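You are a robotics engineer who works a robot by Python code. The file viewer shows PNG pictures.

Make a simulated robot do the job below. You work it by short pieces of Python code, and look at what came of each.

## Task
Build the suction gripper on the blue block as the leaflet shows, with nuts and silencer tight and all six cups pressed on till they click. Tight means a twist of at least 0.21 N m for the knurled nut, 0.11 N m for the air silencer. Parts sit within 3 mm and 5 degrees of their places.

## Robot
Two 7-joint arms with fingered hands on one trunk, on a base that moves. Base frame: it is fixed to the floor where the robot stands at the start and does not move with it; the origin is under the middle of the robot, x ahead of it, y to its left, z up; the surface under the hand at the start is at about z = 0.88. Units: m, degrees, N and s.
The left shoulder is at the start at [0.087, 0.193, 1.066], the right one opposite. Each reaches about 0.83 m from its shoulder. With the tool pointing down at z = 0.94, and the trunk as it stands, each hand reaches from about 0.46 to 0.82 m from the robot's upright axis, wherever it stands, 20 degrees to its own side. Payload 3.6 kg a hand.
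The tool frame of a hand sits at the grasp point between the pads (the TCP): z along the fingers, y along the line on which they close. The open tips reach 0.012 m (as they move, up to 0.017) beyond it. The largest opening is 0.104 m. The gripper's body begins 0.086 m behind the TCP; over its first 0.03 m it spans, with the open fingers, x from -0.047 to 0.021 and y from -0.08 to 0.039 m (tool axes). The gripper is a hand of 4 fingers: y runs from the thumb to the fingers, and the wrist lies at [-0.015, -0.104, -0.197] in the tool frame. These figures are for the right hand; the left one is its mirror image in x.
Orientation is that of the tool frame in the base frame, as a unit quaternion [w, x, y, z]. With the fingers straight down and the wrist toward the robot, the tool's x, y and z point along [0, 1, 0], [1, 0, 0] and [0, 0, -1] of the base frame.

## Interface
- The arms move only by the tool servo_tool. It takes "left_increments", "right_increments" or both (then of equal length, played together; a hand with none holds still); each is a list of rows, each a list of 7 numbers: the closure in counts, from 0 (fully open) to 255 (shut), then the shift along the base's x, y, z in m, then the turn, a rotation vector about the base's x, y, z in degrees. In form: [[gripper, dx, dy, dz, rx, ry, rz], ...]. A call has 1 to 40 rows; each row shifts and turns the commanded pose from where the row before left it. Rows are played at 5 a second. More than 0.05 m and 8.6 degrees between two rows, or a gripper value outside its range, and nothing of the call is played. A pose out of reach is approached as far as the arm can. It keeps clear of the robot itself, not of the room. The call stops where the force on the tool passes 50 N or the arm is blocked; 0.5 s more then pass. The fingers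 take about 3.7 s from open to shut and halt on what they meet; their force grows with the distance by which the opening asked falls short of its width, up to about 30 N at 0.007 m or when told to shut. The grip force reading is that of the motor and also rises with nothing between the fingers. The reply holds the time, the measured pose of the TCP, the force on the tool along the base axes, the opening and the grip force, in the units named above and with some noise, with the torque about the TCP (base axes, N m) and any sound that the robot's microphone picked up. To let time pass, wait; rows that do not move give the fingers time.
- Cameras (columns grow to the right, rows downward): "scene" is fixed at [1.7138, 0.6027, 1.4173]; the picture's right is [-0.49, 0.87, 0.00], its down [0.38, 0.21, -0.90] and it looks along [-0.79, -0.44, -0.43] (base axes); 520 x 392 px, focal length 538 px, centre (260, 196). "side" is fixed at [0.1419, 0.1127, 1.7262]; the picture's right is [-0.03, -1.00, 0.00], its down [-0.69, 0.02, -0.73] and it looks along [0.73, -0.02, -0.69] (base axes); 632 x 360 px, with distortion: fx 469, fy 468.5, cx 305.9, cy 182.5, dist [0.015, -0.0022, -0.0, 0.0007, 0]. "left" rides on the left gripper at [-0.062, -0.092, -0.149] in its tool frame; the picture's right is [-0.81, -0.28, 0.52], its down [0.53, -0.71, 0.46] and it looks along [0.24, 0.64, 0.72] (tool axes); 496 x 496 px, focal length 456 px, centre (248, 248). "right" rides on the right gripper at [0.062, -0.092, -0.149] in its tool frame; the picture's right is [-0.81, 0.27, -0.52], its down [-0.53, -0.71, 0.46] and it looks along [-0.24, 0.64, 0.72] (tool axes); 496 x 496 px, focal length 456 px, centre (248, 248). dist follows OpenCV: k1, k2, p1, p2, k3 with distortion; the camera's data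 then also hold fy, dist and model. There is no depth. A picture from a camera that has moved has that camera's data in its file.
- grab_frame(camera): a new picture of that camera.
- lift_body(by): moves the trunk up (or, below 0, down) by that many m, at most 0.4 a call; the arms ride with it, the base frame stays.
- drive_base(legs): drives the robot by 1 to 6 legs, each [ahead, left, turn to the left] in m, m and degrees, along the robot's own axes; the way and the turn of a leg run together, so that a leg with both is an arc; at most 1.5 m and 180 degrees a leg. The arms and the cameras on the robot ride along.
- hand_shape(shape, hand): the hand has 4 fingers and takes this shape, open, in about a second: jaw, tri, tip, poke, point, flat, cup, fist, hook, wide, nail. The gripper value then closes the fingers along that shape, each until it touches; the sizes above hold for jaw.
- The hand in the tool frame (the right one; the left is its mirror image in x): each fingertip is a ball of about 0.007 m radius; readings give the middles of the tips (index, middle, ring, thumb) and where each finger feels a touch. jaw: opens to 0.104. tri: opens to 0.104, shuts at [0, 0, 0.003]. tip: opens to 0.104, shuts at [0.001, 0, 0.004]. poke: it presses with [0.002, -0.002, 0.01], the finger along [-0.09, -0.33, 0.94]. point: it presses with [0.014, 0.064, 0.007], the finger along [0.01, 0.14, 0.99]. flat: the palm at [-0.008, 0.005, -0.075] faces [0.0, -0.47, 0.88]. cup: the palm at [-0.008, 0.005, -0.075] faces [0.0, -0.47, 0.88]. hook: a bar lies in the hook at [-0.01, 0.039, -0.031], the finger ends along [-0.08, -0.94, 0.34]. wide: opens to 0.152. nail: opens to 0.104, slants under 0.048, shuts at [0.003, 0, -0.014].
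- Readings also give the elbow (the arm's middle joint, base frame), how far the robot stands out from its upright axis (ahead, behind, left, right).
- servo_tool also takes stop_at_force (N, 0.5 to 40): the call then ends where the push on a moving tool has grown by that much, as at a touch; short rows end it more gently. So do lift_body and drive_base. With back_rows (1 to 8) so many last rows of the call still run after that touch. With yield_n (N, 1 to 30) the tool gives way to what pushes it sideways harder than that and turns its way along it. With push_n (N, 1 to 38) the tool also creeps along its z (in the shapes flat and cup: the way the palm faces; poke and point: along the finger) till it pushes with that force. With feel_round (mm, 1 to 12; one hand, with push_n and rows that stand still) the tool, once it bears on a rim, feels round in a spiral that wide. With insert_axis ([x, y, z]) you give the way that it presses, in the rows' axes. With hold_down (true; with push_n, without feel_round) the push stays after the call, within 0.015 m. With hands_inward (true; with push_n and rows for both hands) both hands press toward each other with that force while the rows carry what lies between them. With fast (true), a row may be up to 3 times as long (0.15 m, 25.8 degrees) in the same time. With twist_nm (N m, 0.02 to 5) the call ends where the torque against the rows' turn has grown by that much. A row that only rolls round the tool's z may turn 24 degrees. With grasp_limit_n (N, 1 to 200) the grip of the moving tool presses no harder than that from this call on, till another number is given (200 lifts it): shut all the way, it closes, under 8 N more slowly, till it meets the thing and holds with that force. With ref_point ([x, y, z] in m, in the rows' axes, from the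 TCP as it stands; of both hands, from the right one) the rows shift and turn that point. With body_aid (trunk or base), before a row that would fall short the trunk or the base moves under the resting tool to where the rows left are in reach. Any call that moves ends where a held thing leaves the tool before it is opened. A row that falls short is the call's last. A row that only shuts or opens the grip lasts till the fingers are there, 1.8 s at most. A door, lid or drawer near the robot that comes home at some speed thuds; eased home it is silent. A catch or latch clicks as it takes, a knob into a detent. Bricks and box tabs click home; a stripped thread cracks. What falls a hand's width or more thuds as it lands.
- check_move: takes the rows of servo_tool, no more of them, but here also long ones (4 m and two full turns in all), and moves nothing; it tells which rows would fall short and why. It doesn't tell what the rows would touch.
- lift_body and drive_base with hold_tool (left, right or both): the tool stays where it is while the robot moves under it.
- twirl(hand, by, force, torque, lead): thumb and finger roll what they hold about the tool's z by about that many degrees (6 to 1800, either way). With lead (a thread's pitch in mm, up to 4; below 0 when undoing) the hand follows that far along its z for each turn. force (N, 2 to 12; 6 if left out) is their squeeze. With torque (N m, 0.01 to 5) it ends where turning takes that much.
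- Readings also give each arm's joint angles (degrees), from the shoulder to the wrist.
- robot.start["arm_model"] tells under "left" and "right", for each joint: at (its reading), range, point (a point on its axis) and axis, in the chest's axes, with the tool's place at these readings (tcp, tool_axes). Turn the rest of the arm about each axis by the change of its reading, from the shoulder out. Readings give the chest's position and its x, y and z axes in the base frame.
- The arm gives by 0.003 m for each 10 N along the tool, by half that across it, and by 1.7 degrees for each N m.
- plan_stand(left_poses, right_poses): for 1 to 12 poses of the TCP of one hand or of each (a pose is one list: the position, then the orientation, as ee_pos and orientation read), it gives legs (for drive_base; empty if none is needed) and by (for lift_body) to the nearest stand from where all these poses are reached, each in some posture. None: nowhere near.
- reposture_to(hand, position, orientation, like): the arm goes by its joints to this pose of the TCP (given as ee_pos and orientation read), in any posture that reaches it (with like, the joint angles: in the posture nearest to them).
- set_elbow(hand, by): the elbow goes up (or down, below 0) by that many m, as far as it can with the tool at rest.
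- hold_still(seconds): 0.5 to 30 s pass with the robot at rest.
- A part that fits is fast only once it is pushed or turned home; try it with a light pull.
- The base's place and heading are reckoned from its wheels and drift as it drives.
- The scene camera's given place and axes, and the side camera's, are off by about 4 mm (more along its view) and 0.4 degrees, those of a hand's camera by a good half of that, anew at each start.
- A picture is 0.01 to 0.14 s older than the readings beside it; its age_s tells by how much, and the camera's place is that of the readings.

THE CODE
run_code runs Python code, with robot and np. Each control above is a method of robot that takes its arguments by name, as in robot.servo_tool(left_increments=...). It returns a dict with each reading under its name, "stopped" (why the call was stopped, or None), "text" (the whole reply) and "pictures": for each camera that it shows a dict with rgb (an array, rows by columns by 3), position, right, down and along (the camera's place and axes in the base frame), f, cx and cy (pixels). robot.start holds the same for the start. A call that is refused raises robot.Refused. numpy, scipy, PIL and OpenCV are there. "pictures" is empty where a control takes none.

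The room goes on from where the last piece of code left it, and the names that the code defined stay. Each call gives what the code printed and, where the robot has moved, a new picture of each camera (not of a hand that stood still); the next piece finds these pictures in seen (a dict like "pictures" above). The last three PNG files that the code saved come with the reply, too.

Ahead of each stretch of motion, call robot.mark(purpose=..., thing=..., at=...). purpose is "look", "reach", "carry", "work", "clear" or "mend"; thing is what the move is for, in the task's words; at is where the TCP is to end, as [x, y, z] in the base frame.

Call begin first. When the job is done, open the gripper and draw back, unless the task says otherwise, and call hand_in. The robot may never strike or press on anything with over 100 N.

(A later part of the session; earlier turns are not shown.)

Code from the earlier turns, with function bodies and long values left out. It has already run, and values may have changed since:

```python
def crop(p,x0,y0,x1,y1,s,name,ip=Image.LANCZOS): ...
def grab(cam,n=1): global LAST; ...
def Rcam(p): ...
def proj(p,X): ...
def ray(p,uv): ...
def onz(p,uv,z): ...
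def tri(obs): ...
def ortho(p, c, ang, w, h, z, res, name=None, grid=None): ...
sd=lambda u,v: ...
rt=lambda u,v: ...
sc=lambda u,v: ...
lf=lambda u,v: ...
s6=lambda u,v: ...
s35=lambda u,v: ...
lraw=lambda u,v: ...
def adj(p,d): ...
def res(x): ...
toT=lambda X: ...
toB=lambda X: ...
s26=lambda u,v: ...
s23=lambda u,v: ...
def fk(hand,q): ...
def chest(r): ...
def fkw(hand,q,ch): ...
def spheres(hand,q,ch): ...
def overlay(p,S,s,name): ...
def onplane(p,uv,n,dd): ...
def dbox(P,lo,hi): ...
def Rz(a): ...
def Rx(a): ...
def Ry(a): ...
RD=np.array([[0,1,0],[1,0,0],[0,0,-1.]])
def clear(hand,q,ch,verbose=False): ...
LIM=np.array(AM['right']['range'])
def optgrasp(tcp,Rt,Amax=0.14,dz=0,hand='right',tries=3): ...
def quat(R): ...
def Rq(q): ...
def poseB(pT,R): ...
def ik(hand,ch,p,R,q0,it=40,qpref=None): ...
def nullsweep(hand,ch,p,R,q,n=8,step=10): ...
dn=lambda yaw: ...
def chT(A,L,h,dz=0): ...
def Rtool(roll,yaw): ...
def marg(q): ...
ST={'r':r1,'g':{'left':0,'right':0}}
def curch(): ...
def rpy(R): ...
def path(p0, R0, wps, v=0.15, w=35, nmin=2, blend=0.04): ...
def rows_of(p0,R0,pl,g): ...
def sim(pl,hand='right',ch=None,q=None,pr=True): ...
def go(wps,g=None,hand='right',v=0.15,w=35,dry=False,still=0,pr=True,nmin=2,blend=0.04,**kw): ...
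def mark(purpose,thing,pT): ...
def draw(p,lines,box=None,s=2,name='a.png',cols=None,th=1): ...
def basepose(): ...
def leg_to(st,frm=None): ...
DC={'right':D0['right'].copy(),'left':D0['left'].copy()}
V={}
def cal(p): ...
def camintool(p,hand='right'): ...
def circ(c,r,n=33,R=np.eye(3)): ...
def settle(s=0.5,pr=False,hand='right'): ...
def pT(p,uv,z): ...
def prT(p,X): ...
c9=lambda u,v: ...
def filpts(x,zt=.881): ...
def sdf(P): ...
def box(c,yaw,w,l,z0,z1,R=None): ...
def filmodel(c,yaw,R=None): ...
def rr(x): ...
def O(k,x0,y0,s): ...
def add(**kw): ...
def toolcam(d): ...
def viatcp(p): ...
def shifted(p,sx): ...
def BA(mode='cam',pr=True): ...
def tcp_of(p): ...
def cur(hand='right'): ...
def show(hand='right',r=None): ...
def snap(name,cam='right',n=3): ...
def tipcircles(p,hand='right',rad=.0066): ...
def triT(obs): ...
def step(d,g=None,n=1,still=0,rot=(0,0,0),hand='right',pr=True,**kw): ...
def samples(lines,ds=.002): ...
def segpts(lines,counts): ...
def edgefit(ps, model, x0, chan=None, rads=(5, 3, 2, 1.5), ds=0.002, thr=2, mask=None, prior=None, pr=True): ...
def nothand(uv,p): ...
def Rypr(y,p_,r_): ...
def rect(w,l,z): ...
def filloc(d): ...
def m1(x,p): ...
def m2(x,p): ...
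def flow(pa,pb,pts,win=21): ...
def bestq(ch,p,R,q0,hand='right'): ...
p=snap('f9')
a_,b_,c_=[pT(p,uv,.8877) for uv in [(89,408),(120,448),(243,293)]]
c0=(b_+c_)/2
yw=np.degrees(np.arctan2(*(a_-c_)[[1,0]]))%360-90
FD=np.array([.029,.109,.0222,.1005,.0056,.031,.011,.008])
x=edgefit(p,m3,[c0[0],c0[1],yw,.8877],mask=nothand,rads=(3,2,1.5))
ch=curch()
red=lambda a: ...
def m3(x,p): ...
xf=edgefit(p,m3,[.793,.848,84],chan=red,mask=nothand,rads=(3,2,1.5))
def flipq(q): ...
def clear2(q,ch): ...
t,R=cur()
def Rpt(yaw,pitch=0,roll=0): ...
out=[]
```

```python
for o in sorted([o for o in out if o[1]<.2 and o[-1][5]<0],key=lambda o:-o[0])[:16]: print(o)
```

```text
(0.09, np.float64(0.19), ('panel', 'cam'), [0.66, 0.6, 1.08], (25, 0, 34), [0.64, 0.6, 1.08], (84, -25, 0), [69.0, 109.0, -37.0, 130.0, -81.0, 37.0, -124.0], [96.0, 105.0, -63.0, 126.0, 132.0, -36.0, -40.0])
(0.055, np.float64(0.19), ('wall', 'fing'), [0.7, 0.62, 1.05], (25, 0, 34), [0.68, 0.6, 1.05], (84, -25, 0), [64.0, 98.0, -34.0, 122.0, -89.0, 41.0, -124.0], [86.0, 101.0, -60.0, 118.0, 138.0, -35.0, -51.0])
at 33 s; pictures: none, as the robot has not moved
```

```python
pa_=np.array([.68,.62,1.05]); Ra=Rpt(30,-10,34); pb_=np.array([.67,.61,1.07]); Rb=Rpt(84,-22,0)
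wp=[([.785,.72,.98],None),(pa_,Ra)]
qa=sim(path(t,R,wp)); qb,e_=ik('right',ch,pb_,Rb,[70,100,-35,120,95,-45,-20]); print(qb.round(),e_)
ss=np.linspace(0,1,13); print(min([clear2(qa+(qb-qa)*s_,ch) for s_ in ss],key=lambda a:a[2]),max(np.linalg.norm(fkw('right',qa+(qb-qa)*s_,ch)[0]-(pa_*(1-s_)+pb_*s_)) for s_ in ss))
sim(path(pb_,Rb,[([.785,.72,.96],dn(82)),(np.r_[xf[:2],.91],None)]),q=qb)
go(wp,dry=True)
mark('mend','filter insert',np.r_[xf[:2],.9])
go(wp,g=205)
```

```text
sim rows 11 worst (0.022, 'stems', 'elbow', 0) err 0.0001 marg 15 q [  60.  107.  -39.  129.  -93.   20. -125.]
[ 77. 101. -46. 120. 131. -38. -40.] 1.8055025751140263e-06
('wall', 'fing', np.float64(0.062)) 0.1821423781674424
sim rows 14 worst (0.037, 'wall', 'wrist', 12) err 0.0002 marg 25 q [ 96.  29. -53.  53.  77. -65. -29.]
sim rows 11 worst (0.022, 'stems', 'elbow', 0) err 0.0001 marg 15 q [  60.  107.  -39.  129.  -93.   20. -125.]
every row is in reach
t 35.3 right p [0.6799 0.6225 1.0503] ypr [ 29.9  -10.29  33.99] F [ 0.7   1.11 -0.9 ] M [-0.01  0.05  0.02] w 0.0208 gf 0.2 stop None
   q [60.8, 106.6, -39.3, 129.3, -96.2, 20.9, -122.8] tips [0.0007, 0.0165, 0.0037] [0.0005, -0.0187, 0.0022]
   >> right joints allow a turn about the tool's z of: [330.0, 0.0]
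   CAMTCP [0.6814 0.6213 1.0497] [ 29.82 -10.31  33.97]
at 35 s; pictures: scene, right, side
```

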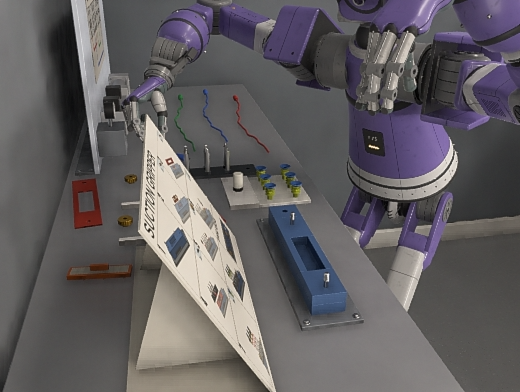

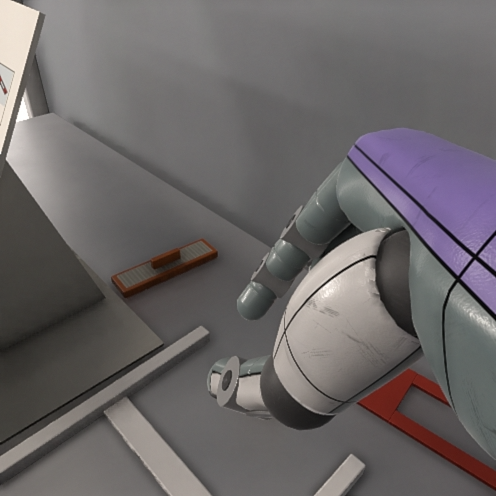

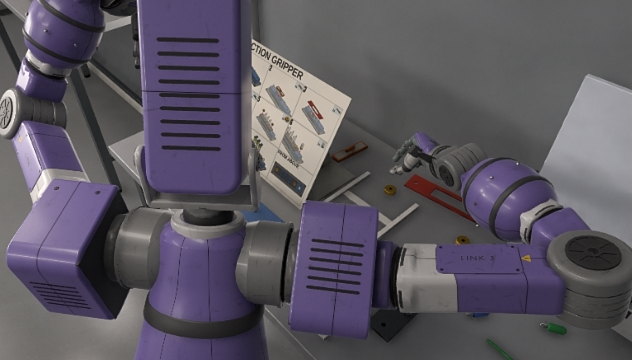

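```python
snap('g1')
ps_=poseB(pb_,Rb)
ST['r']=robot.reposture_to(hand='right',position=ps_[:3],orientation=ps_[3:],like=[float(v) for v in qb]); show()
ST['r']=robot.hand_shape(shape='nail',hand='right'); ST['g']['right']=0; show(); print(ST['r']['chest position'])
snap('g2')
```

```text
t 40.5 right p [0.6697 0.6102 1.0696] ypr [ 84.07 -22.02  -0.12] F [-0.4   0.61 -0.6 ] M [-0.01  0.02  0.01] w 0.0208 gf 0.0 stop None
   q [76.2, 100.7, -45.2, 119.8, 131.0, -37.4, -39.6] tips [0.0007, 0.0165, 0.0037] [0.0005, -0.0187, 0.0022]
   CAMTCP [0.6704 0.6096 1.0712] [ 83.98 -22.16  -0.05]
t 41.4 right p [0.67   0.6102 1.0693] ypr [ 84.07 -22.02  -0.12] F [ 0.09 -0.21 -0.2 ] M [-0.02  0.02  0.02] w 0.0983 gf 0.0 stop None
   q [76.1, 100.7, -45.2, 119.8, 131.0, -37.3, -39.6] tips [0.0, 0.0579, 0.002] [0.0001, -0.0582, 0.0014]
   CAMTCP [0.6707 0.6096 1.0708] [ 83.95 -22.18  -0.02]
[0.5624, 0.2485, 1.1813]
at 41 s; pictures: scene, right, side
```

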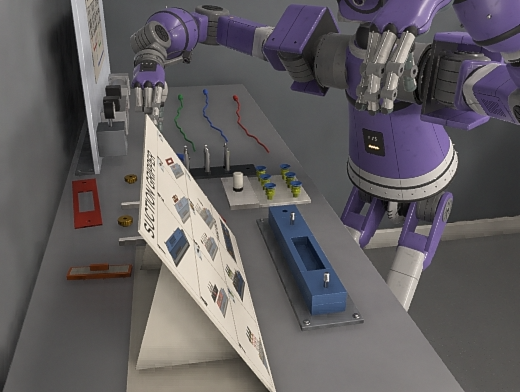

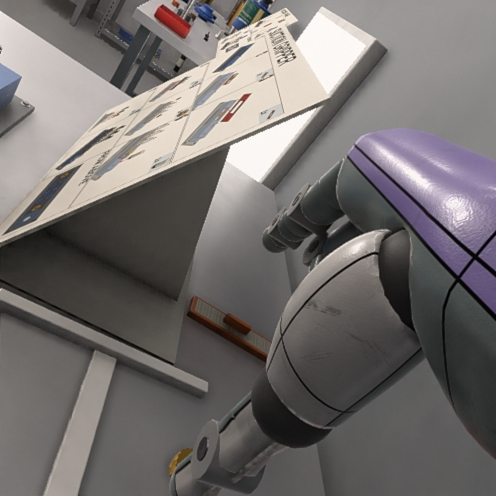

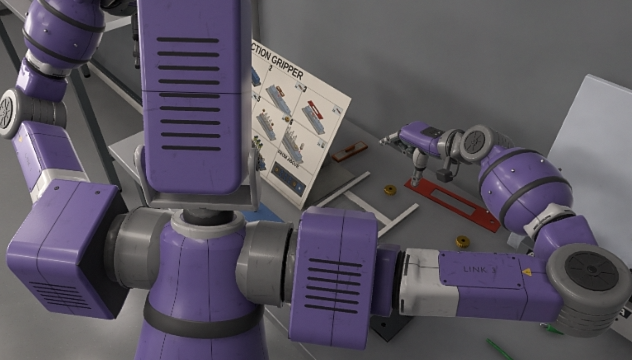

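```python
Rf=dn(82.5)
wp=[([.785,.72,.97],Rf),(np.r_[xf[:2],.918]-Rf@[.002,0,0],None)]
go(wp,dry=True,v=.12)
mark('reach','filter insert',np.r_[xf[:2],.885])
go(wp,g=212,v=.12,still=3)
p=snap('g3'); xf=edgefit(p,m3,xf,chan=red,mask=nothand,rads=(4,2,1.5)); draw(p,m3(xf,p)+tipcircles(p),(60,220,400,496),3.5)
pd=cal(grab('side',3)); crop(pd,320,80,400,170,10,'b.png')
```

```text
sim rows 16 worst (0.035, 'wall', 'wrist', 14) err 0.0001 marg 25 q [ 97.  28. -53.  52.  77. -66. -30.]
every row is in reach
t 45.2 right p [0.7934 0.8497 0.9166] ypr [82.38  0.26  0.25] F [ 0.11 -0.09 -0.08] M [-0.02  0.01 -0.04] w 0.018 gf 0.0 stop None
   q [97.2, 28.7, -54.0, 52.6, 77.5, -65.6, -29.8] tips [0.0033, 0.0171, -0.0136] [0.0035, -0.0166, -0.0148]
   >> right joints allow a turn about the tool's z of: [120.0, -20.0]
   CAMTCP [0.7941 0.846  0.9155] [82.33  0.2   0.1 ]
fit [ 0.792   0.8482 83.4618] n 83 med 0.1
at 45 s; pictures: scene, right, side, a.png, b.png
```

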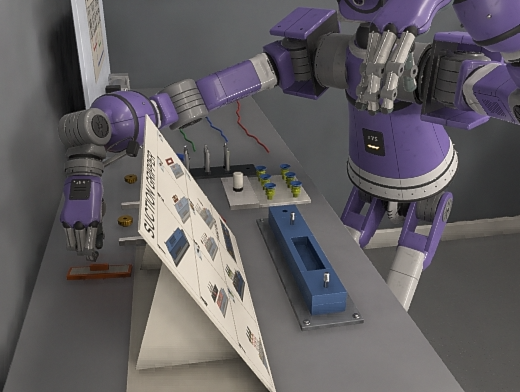

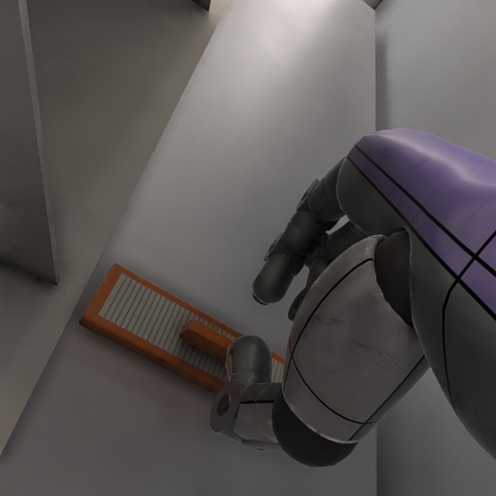

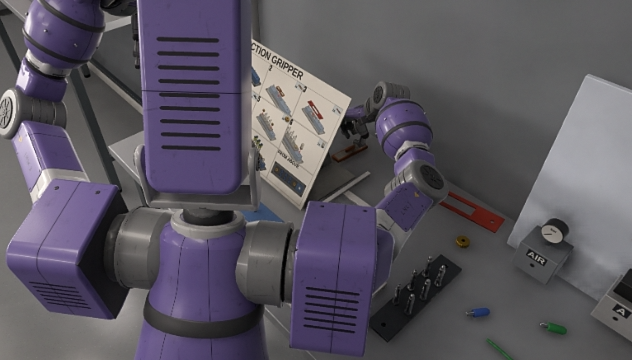

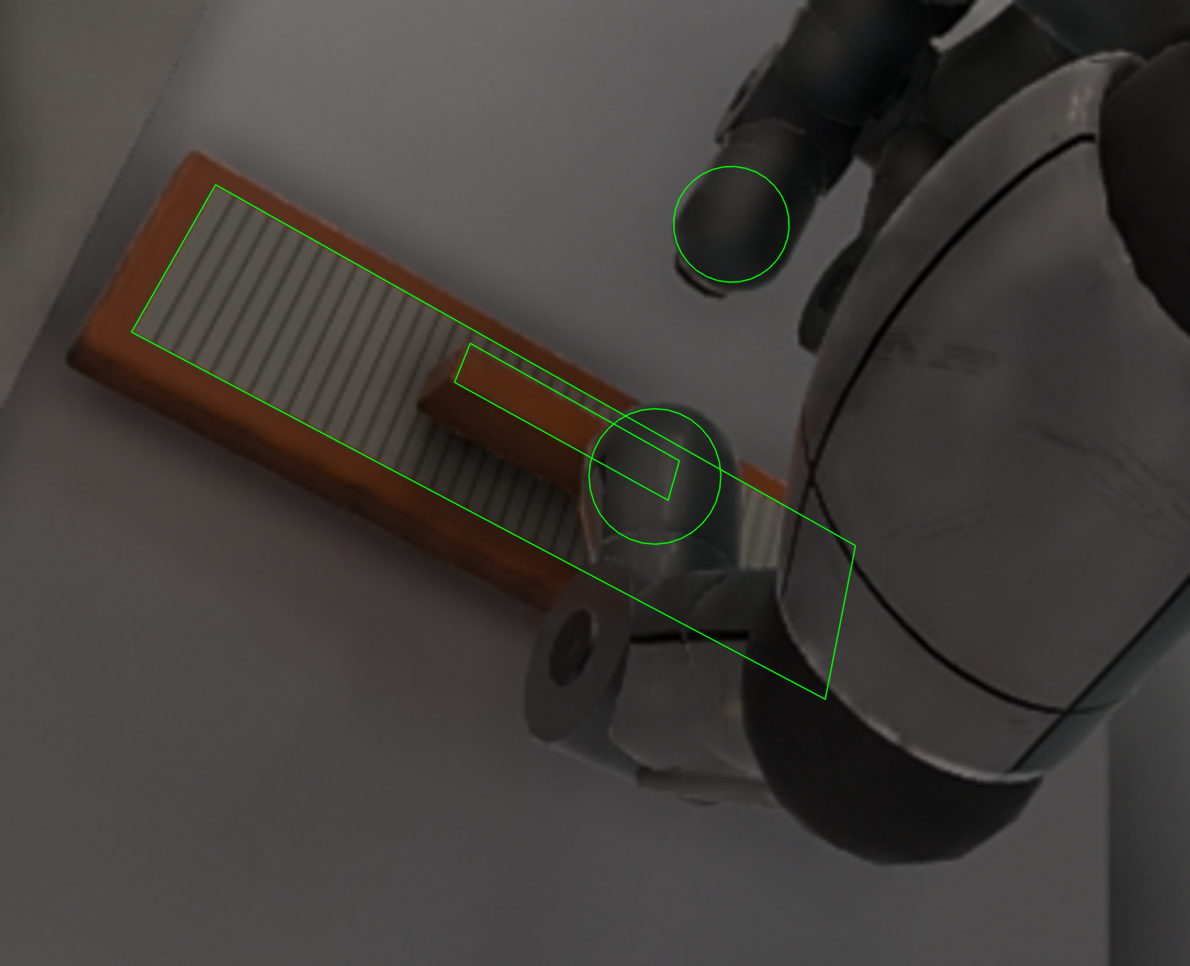

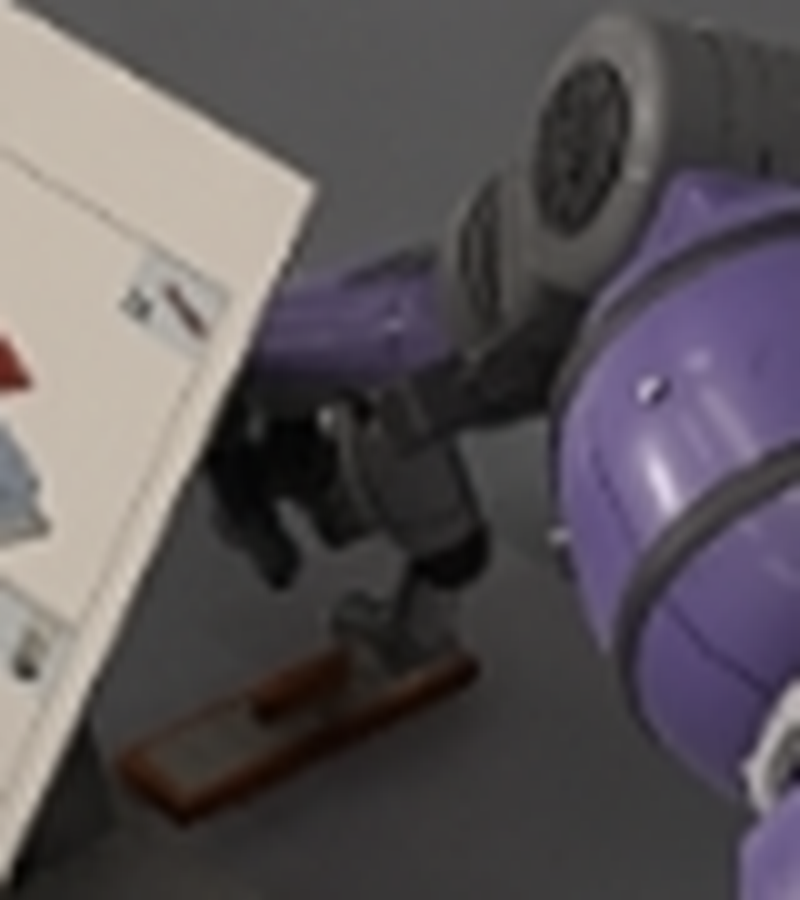

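```python
tc=toolcam(DC['right']); print('nail tip',onplane(tc,np.array([259.4,301.4]),np.array([1.,0,0]),.0034))
Rf=dn(83.4); tgt=np.r_[xf[:2],.880]-Rf@[.0034,0,0]+[0,-.001,0]
mark('reach','filter insert',tgt)
go([(tgt+[0,0,.015],Rf),(tgt,Rf)],g=222,v=.025,stop_at_force=1.8,still=2)
settle(pr=True)
p=snap('g4'); xf2=edgefit(p,m3,xf,chan=red,mask=nothand,rads=(4,2,1.5)); draw(p,m3(xf2,p)+tipcircles(p),(30,180,370,470),3.5)
```

```text
nail tip [ 0.0034  0.0099 -0.01  ]
t 48.4 right p [0.7952 0.8495 0.8815] ypr [83.46  0.3  -0.16] F [0.17 0.03 1.2 ] M [-0.04 -0.    0.03] w 0.014 gf 0.0 stop stopped in row 12 (right hand): the force on the tool changed by as much as was asked; the commanded pose now lies on the row's line, as far along as the tool got
   q [94.7, 26.9, -53.6, 48.8, 77.5, -62.7, -34.3] tips [0.0032, 0.0148, -0.0138] [0.0022, -0.0144, -0.0153]
   >> right joints allow a turn about the tool's z of: [120.0, -10.0]
   >> stopped in row 12 (right hand): the force on the tool changed by as much as was asked; the commanded pose now lies on the row's line, as far along as the tool got
   CAMTCP [0.7953 0.8477 0.8809] [83.47  0.34 -0.25]
t 48.9 right p [0.7952 0.8496 0.8819] ypr [83.46  0.3  -0.16] F [0.19 0.01 0.37] M [-0.01 -0.02 -0.01] w 0.0132 gf 0.0 stop None
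   q [94.7, 26.9, -53.6, 48.8, 77.5, -62.7, -34.3] tips [0.0036, 0.0136, -0.0124] [0.0022, -0.0144, -0.0153]
   >> right_touch: [[0.0073, 0.0111, -0.0061], -, -, -]
   CAMTCP [0.7953 0.8478 0.8812] [83.48  0.3  -0.25]
fit [ 0.7922  0.8481 83.6723] n 58 med 0.11
at 49 s; pictures: scene, right, side, a.png
```

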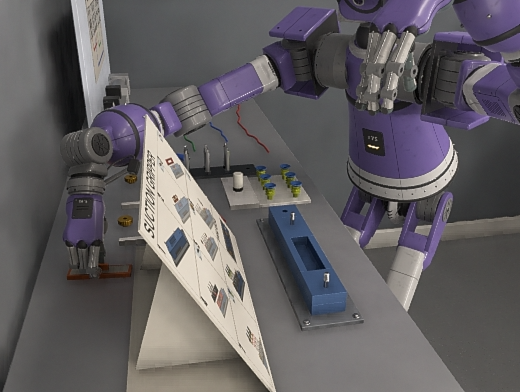

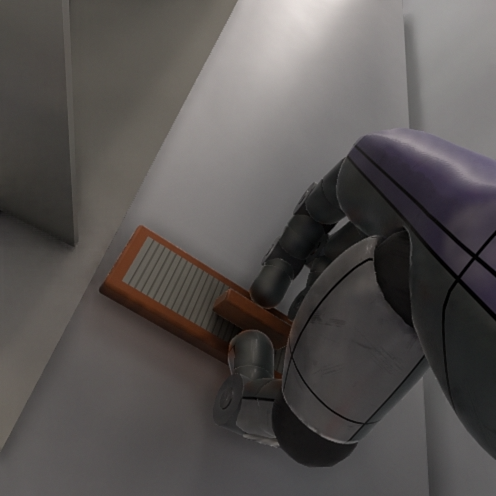

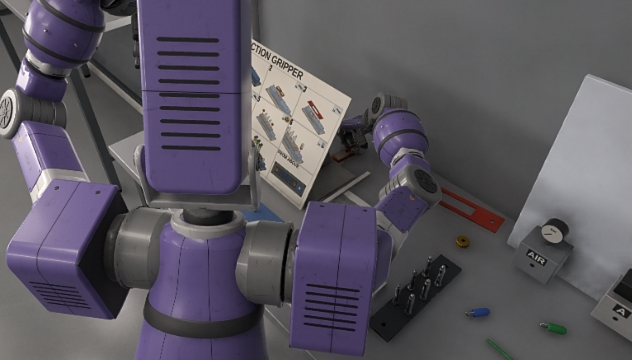

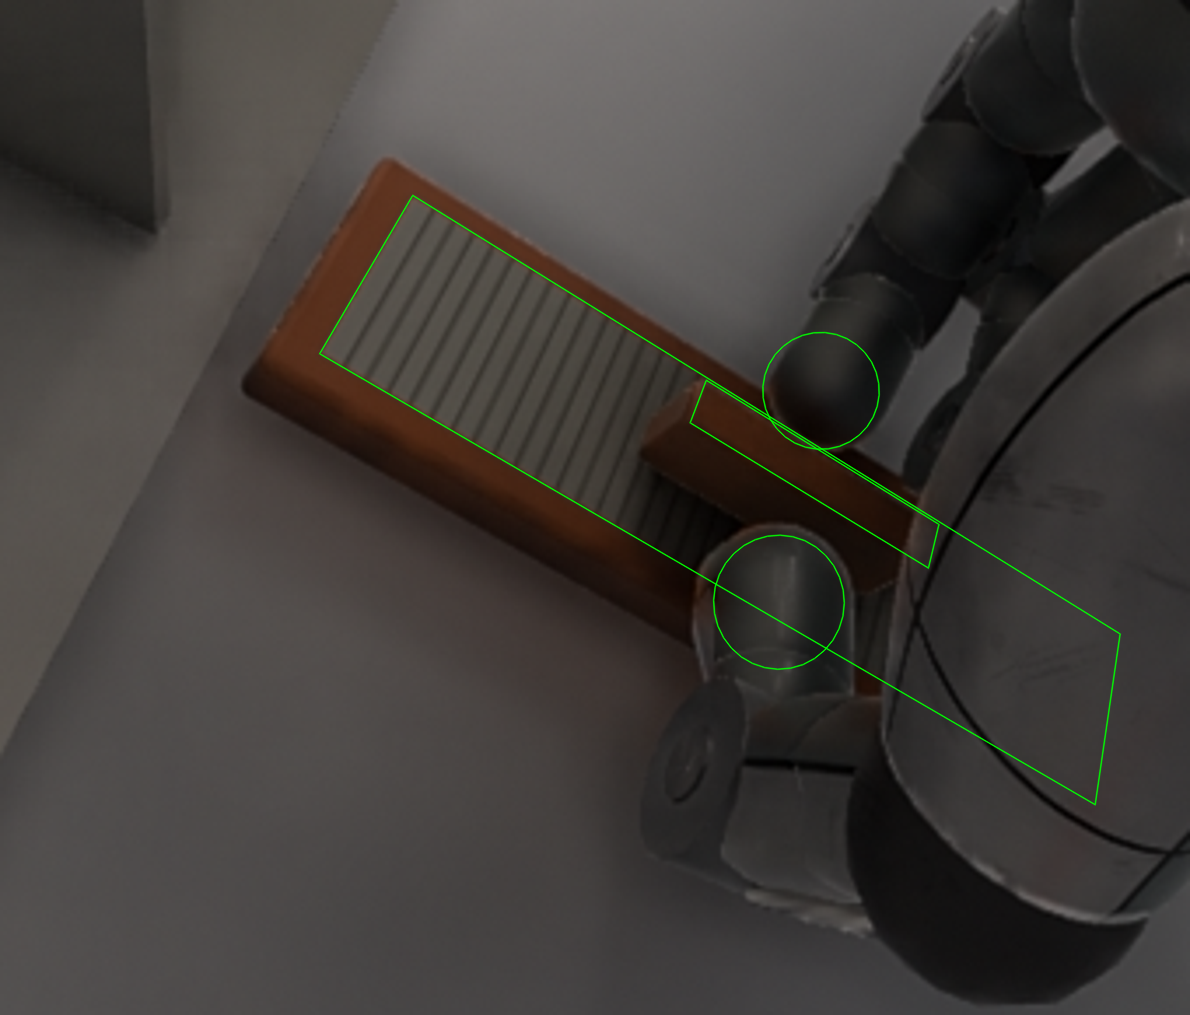

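```python
step([0,0,0],g=255,still=4,grasp_limit_n=8,push_n=1.5)
settle(pr=True)
p=snap('g5'); xf2=edgefit(p,m3,xf,chan=red,mask=nothand,rads=(4,2,1.5)); draw(p,m3(xf2,p)+tipcircles(p),(30,180,370,470),3.5)
```

```text
t 51.2 right p [0.7951 0.8496 0.8817] ypr [83.46  0.35 -0.31] F [ 0.46 -0.29  2.01] M [0.03 0.   0.02] w 0.0024 gf 7.1 stop None
   q [94.7, 26.9, -53.5, 48.7, 77.5, -62.7, -34.4] tips [0.0042, 0.0067, -0.0142] [0.0029, -0.011, -0.016]
   >> right_touch: [[0.0018, 0.002, -0.0102], -, -, [0.0015, -0.005, -0.0141]]
   >> right joints allow a turn about the tool's z of: [120.0, -10.0]
   CAMTCP [0.7953 0.8478 0.8811] [83.48  0.26 -0.27]
t 51.8 right p [0.7951 0.8496 0.8817] ypr [83.46  0.25 -0.26] F [-0.01 -0.24  2.23] M [-0.01 -0.01 -0.01] w 0.0024 gf 8.1 stop None
   q [94.7, 26.9, -53.5, 48.7, 77.5, -62.7, -34.4] tips [0.0042, 0.0067, -0.0142] [0.0029, -0.011, -0.016]
   >> right_touch: [[0.0022, 0.0022, -0.0098], -, -, [0.0023, -0.0049, -0.0147]]
   CAMTCP [0.7953 0.8478 0.8811] [83.49  0.24 -0.26]
fit [ 0.792   0.8486 84.6873] n 39 med 0.07
at 52 s; pictures: scene, right, side, a.png
```

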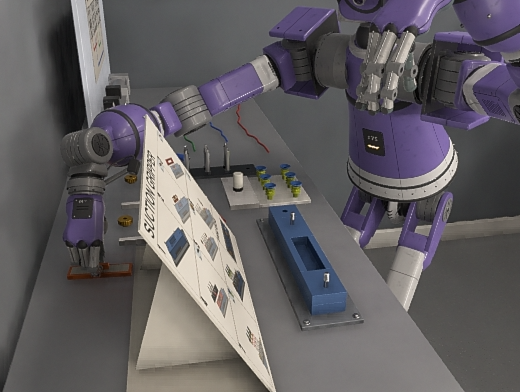

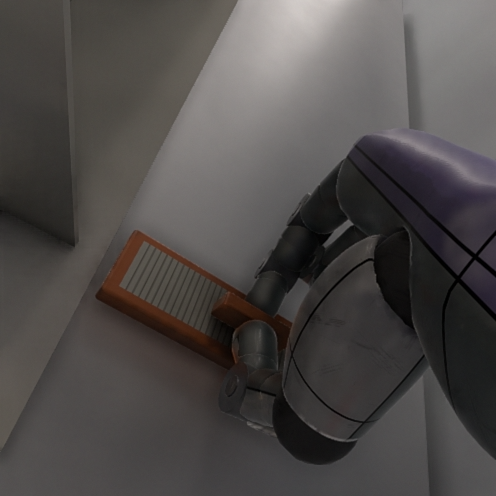

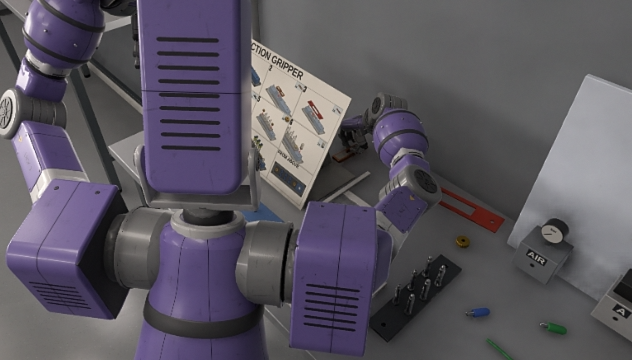

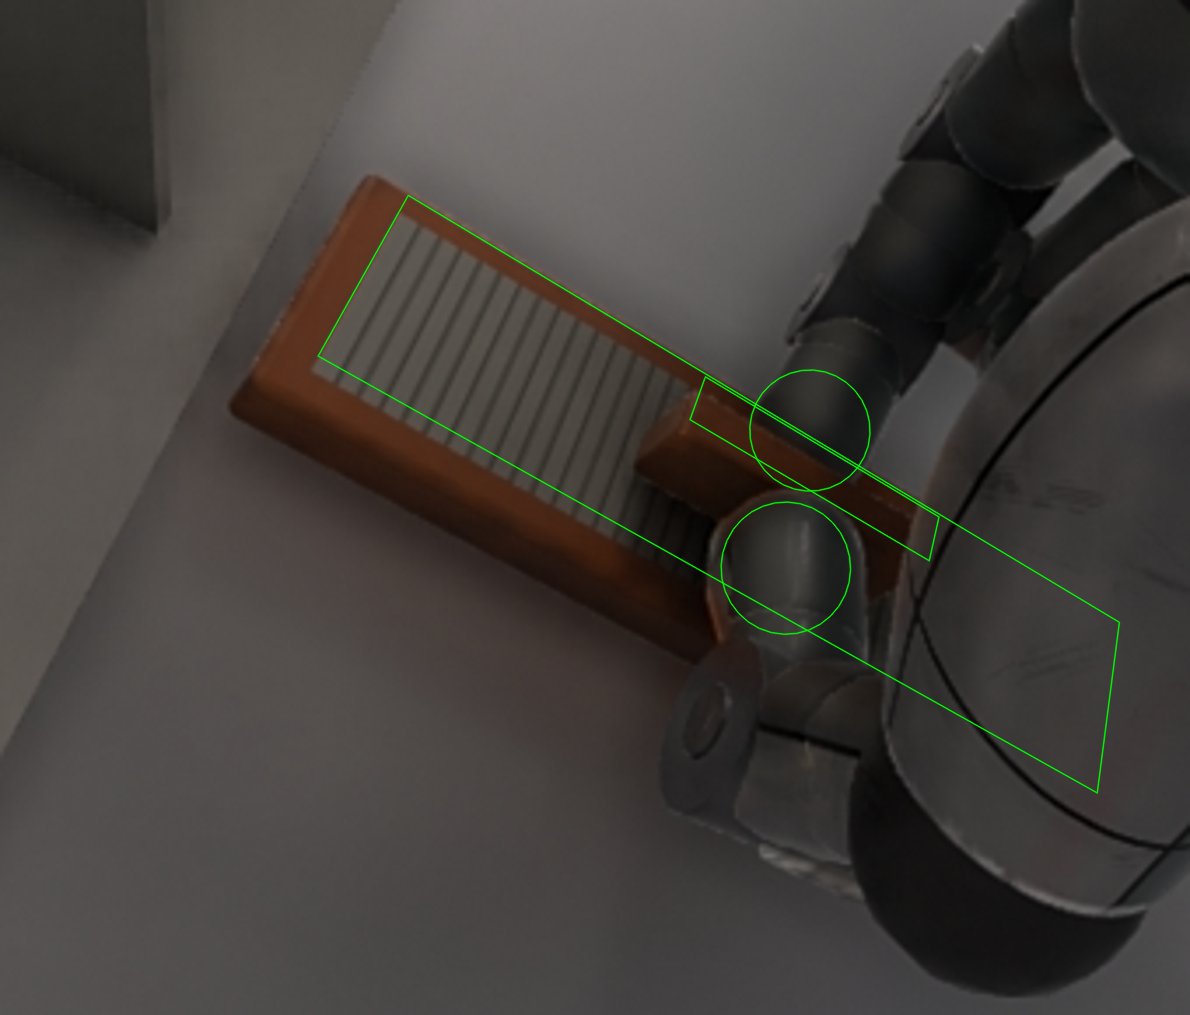

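```python
xf2=edgefit(p,m3,[.792,.8465,84],chan=red,mask=nothand,rads=(4,2,1.5))
t,R=p['tcp']; print('in tool',R.T@(np.r_[xf2[:2],.8877]-t))
mark('carry','filter insert',[.43,.912,.92])
step([0,0,.022],n=4,still=2)
p=snap('g6')
def m2(x,p): return [x[:3]+l@Rypr(*x[3:6]).T for l in filloc(FD)[1:3]]
t2,R2=p['tcp']; x0=np.r_[t2+R2@R.T@(np.r_[xf2[:2],.8877]-t),xf2[2],0,0]
draw(p,m2(x0,p)+tipcircles(p),(30,180,370,470),3.5)
print(flow(V['g5'],p,[(97,295),(136,231),(143,241),(119,286),(212,313)]))
```

```text
fit [ 0.7918  0.8467 84.7636] n 57 med 0.18
in tool [ 0.0033 -0.0015 -0.0066]
t 53.0 right p [0.7942 0.8497 0.9044] ypr [83.46  0.3  -0.16] F [-0.35  0.49 -0.36] M [0.01 0.02 0.05] w 0.0012 gf 7.9 stop None
   q [96.2, 27.7, -53.2, 50.8, 77.1, -64.9, -32.3] tips [0.0043, 0.0064, -0.0126] [0.0026, -0.0096, -0.0159]
   >> right_touch: [[0.0016, 0.0013, -0.0113], -, -, [0.001, -0.0044, -0.012]]
   >> right joints allow a turn about the tool's z of: [120.0, -20.0]
   CAMTCP [0.7949 0.8485 0.903 ] [83.31  0.37 -0.3 ]
[[ 1.2305 -0.7771]
 [-0.0776  1.5954]
 [-0.4613  1.2153]
 [ 0.0985 -0.5648]
 [-0.3096 -0.3423]]
at 53 s; pictures: scene, right, side, a.png
```

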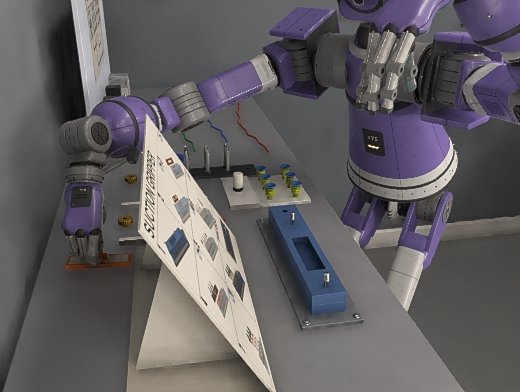

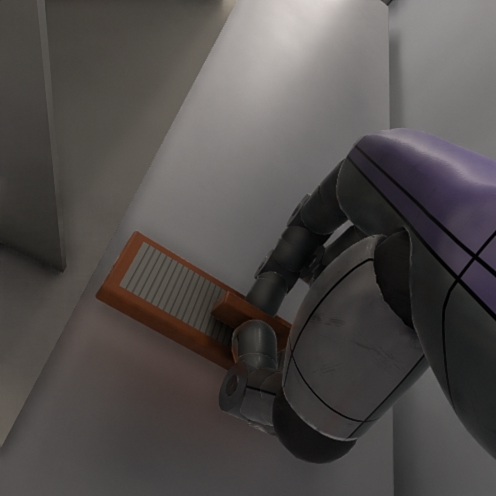

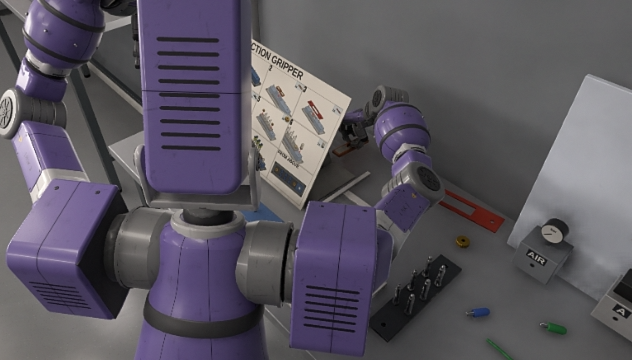

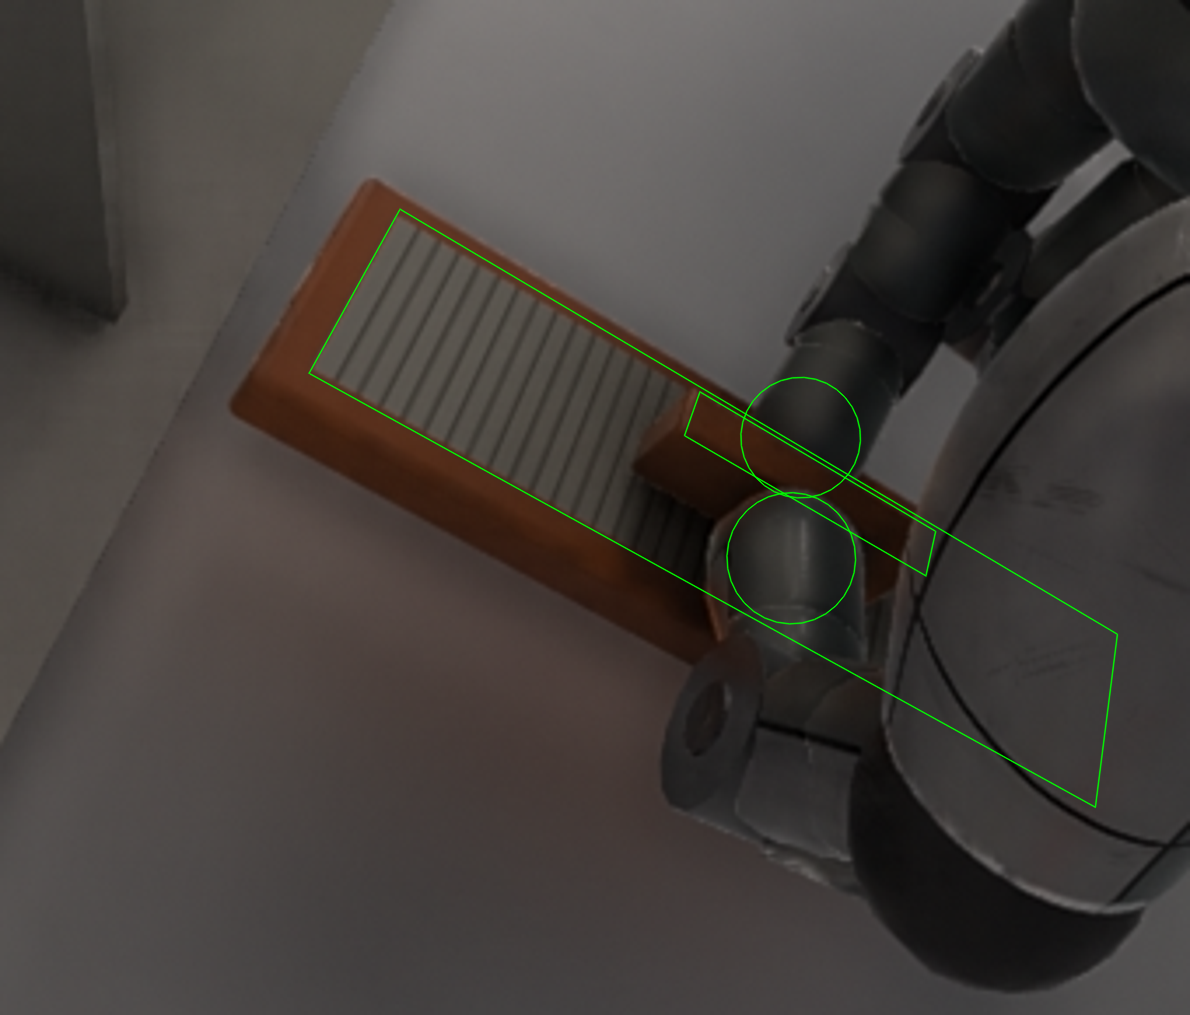

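```python
t,R=cur()
wp=[([.79,.70,.95],None),([.66,.64,.99],dn(60)),([.52,.72,.99],dn(40)),([.44,.84,.98],dn(15)),([.43,.914,.96],dn(0))]
go(wp,dry=True)
qs=np.array([100,40,-60,100,70,-90,60.])
tasks={'gas':([.82,.536,.874],[dn(7)]),'put':([.415,.914,.96],[dn(0)]),'plate':([.555,.428,.89],[dn(90)]),'plateup':([.555,.5,1.0],[dn(90)]),'mid':([.46,.72,1.0],[dn(0),dn(45)]),
'st1':([.43,1.019,.95],[dn(20),dn(60)]),'st2':([.43,.81,.95],[dn(20),dn(60)]),'nutB':([.741,.442,.88],[dn(0)]),'sil':([.495,.563,.95],[dn(0),dn(40)]),'silp':([.43,.753,.98],[dn(20),dn(60)])}
for st in [(0.139,0.555,39.4),(0.1,0.72,0),(0.08,0.75,10),(0.05,0.75,20),(0.03,0.68,25),(0.09,0.82,5),(0.0,0.6,35),(0.0,0.72,35)]:
    ch=chT(*st); line=f'{st} sh {fkw("right",qs,ch)[2][1].round(2)} '
    for k,(p_,Rs) in tasks.items():
        line+=f' {k}:'
        for R in Rs:
            q=bestq(ch,p_,R,qs); line+=('X' if q is None else f'{marg(q):.0f}j{np.minimum(q-LIM[:,0],LIM[:,1]-q).argmin()+1}')+','
    print(line)
```

```text
sim rows 25 worst (0.034, 'wall', 'wrist', 0) err 0.0028 marg 0 q [ 117.   -5.  -92.   95.   63. -115.  133.]
right hand would fall short: row 16 (row 16: joint 4 at its end (1 is at the shoulder); short by 0.018 m and 2.0 degrees; another posture of the arm reaches the last pose; with body_aid the robot looks for a place from which the rows are in reach)
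(0.139, 0.555, 39.4) sh [0.31 0.45 1.17]  gas:41j4, put:14j2, plate:12j4, plateup:4j4, mid:4j4,X, st1:9j2,23j2, st2:15j4,7j4, nutB:21j4, sil:X,X, silp:3j4,X,
(0.1, 0.72, 0) sh [0.17 0.53 1.17]  gas:51j2, put:5j2, plate:44j6, plateup:41j6, mid:4j4,2j4, st1:X,7j2, st2:10j4,10j4, nutB:61j4, sil:X,4j4, silp:0j4,3j4,
(0.08, 0.75, 10) sh [0.18 0.57 1.17]  gas:57j4, put:18j2, plate:41j6, plateup:38j6, mid:X,X, st1:13j2,24j2, st2:1j4,2j4, nutB:61j4, sil:X,4j4, silp:X,X,
(0.05, 0.75, 20) sh [0.18 0.59 1.17]  gas:56j4, put:20j4, plate:34j5, plateup:38j5, mid:X,X, st1:25j6,34j4, st2:X,0j4, nutB:63j4, sil:X,6j4, silp:X,X,
(0.03, 0.68, 25) sh [0.17 0.53 1.17]  gas:56j4, put:25j6, plate:36j5, plateup:41j4, mid:2j4,1j4, st1:22j2,33j2, st2:8j4,8j4, nutB:60j4, sil:X,3j4, silp:X,1j4,
(0.09, 0.82, 5) sh [0.18 0.63 1.17]  gas:49j4, put:12j4, plate:36j6, plateup:32j6, mid:X,X, st1:18j2,26j4, st2:X,X, nutB:68j6, sil:X,11j4, silp:X,X,
(0.0, 0.6, 35) sh [0.17 0.48 1.17]  gas:52j4, put:26j6, plate:39j3, plateup:39j4, mid:11j4,8j4, st1:22j2,34j2, st2:19j4,17j4, nutB:59j4, sil:X,4j4, silp:8j4,9j4,
(0.0, 0.72, 35) sh [0.17 0.6  1.17]  gas:48j4, put:19j4, plate:36j5, plateup:36j5, mid:X,X, st1:35j6,34j4, st2:X,2j4, nutB:57j2, sil:X,9j4, silp:X,X,
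at 53 s; pictures: scene, side
```

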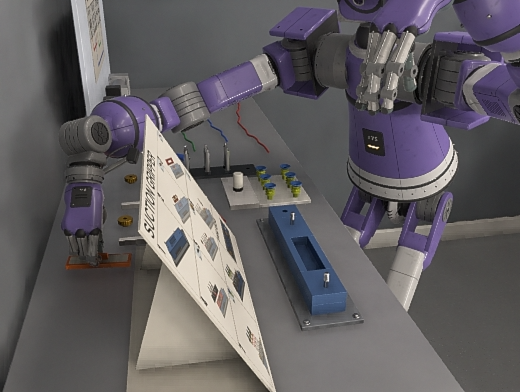

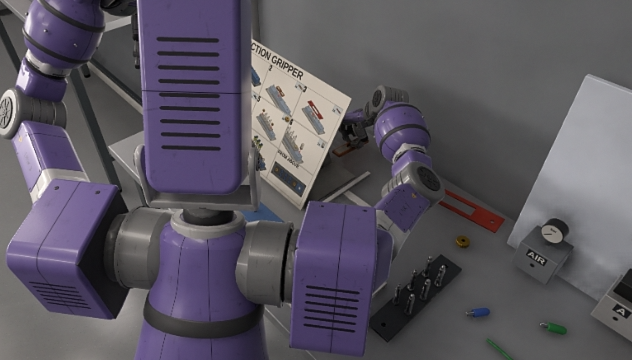

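```python
wp=[([.793,.78,.925],None),([.775,.65,.97],dn(70))]
go(wp,dry=True,v=.1)
r=go(wp,v=.1)
assert not r['stopped']
print(leg_to((-0.04,0.58,35)))
ST['r']=robot.drive_base(legs=[leg_to((-0.04,0.58,35))]); ST['stand']=2; show(); print(basepose())
p=snap('h1')
```

```text
sim rows 13 worst (0.034, 'wall', 'wrist', 0) err 0.0 marg 46 q [ 82.  67. -44.  95.  84. -67. -10.]
every row is in reach
t 55.9 right p [0.7751 0.6498 0.9709] ypr [70.19 -0.35  0.1 ] F [-0.71 -0.05  0.1 ] M [ 0.02 -0.01 -0.02] w 0.0012 gf 7.7 stop None
   q [82.2, 67.0, -44.1, 95.5, 83.9, -66.6, -9.7] tips [0.0043, 0.0064, -0.0126] [0.0026, -0.0096, -0.0159]
   >> right_touch: [[0.0014, 0.0007, -0.0105], -, -, [0.0009, -0.0046, -0.0118]]
   >> right joints allow a turn about the tool's z of: [200.0, -90.0]
   CAMTCP [0.777  0.6503 0.97  ] [70.08 -0.33  0.11]
[-0.12771093047541512, 0.1275181166317161, -4.399999999999999]
t 58.0 right p [0.5998 0.6291 0.9724] ypr [65.99 -0.28  0.2 ] F [-0.15  1.19 -0.7 ] M [-0.01  0.02  0.02] w 0.0012 gf 8.2 stop None
   q [82.3, 66.9, -44.1, 95.4, 84.0, -66.8, -9.8] tips [0.0043, 0.0064, -0.0126] [0.0026, -0.0096, -0.0159]
   >> right_touch: [[0.0023, 0.0008, -0.0112], -, -, [0.001, -0.0057, -0.0119]]
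   CAMTCP [0.6018 0.6278 0.9717] [66.03 -0.28  0.18]
(np.float64(-0.03697602872373854), np.float64(0.581493158429075), 35.0)
at 58 s; pictures: scene, right, left, side
```

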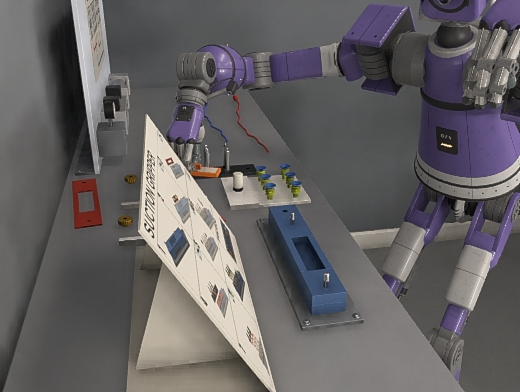

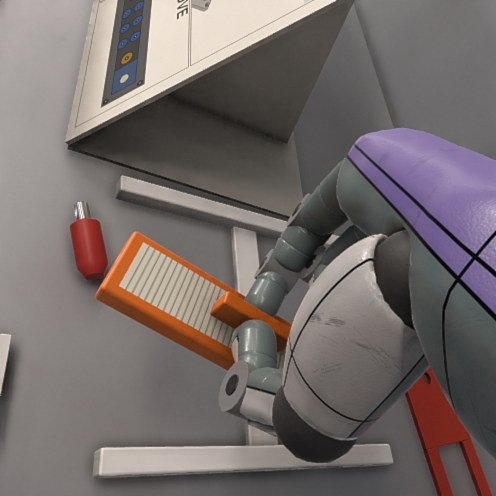

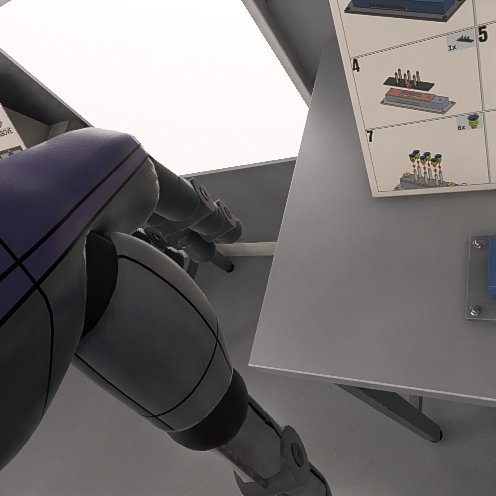

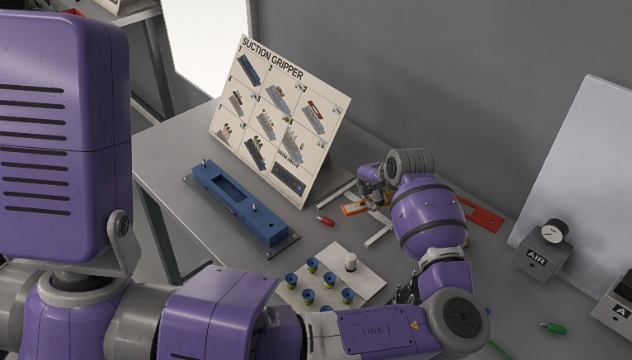

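```python
wp=[([.465,.73,.985],dn(40))]
go(wp+[([.435,.84,.975],dn(15)),([.432,.912,.945],dn(0))],dry=True,v=.12)
r=go(wp,v=.12,pr=False); assert not r['stopped']
p=snap('h2')
r=go([([.435,.84,.975],dn(15)),([.432,.912,.945],dn(-1))],v=.12,still=1)
p2=snap('h3')
crop(p,0,0,330,330,4,'a.png'); crop(p2,0,150,330,480,4,'b.png')
```

```text
sim rows 18 worst (0.037, 'block', 'palm', 17) err 0.0001 marg 1 q [  96.    7.  -66.   86.   27. -114.   92.]
every row is in reach
t 62.8 right p [0.4317 0.9141 0.9454] ypr [-0.76 -0.15  0.07] F [ 0.72 -0.09  0.2 ] M [ 0.01 -0.02  0.02] w 0.001 gf 8.2 stop None
   q [107.9, 9.6, -82.4, 85.1, 43.6, -106.1, 103.5] tips [0.0042, 0.0058, -0.0127] [0.0026, -0.0096, -0.0159]
   >> right_touch: [[0.0022, 0.0003, -0.0115], -, -, [0.001, -0.0051, -0.012]]
   >> right joints allow a turn about the tool's z of: [70.0, -160.0]
   CAMTCP [0.4323 0.9134 0.9457] [-0.74 -0.02  0.04]
at 63 s; pictures: scene, right, side, a.png, b.png
```

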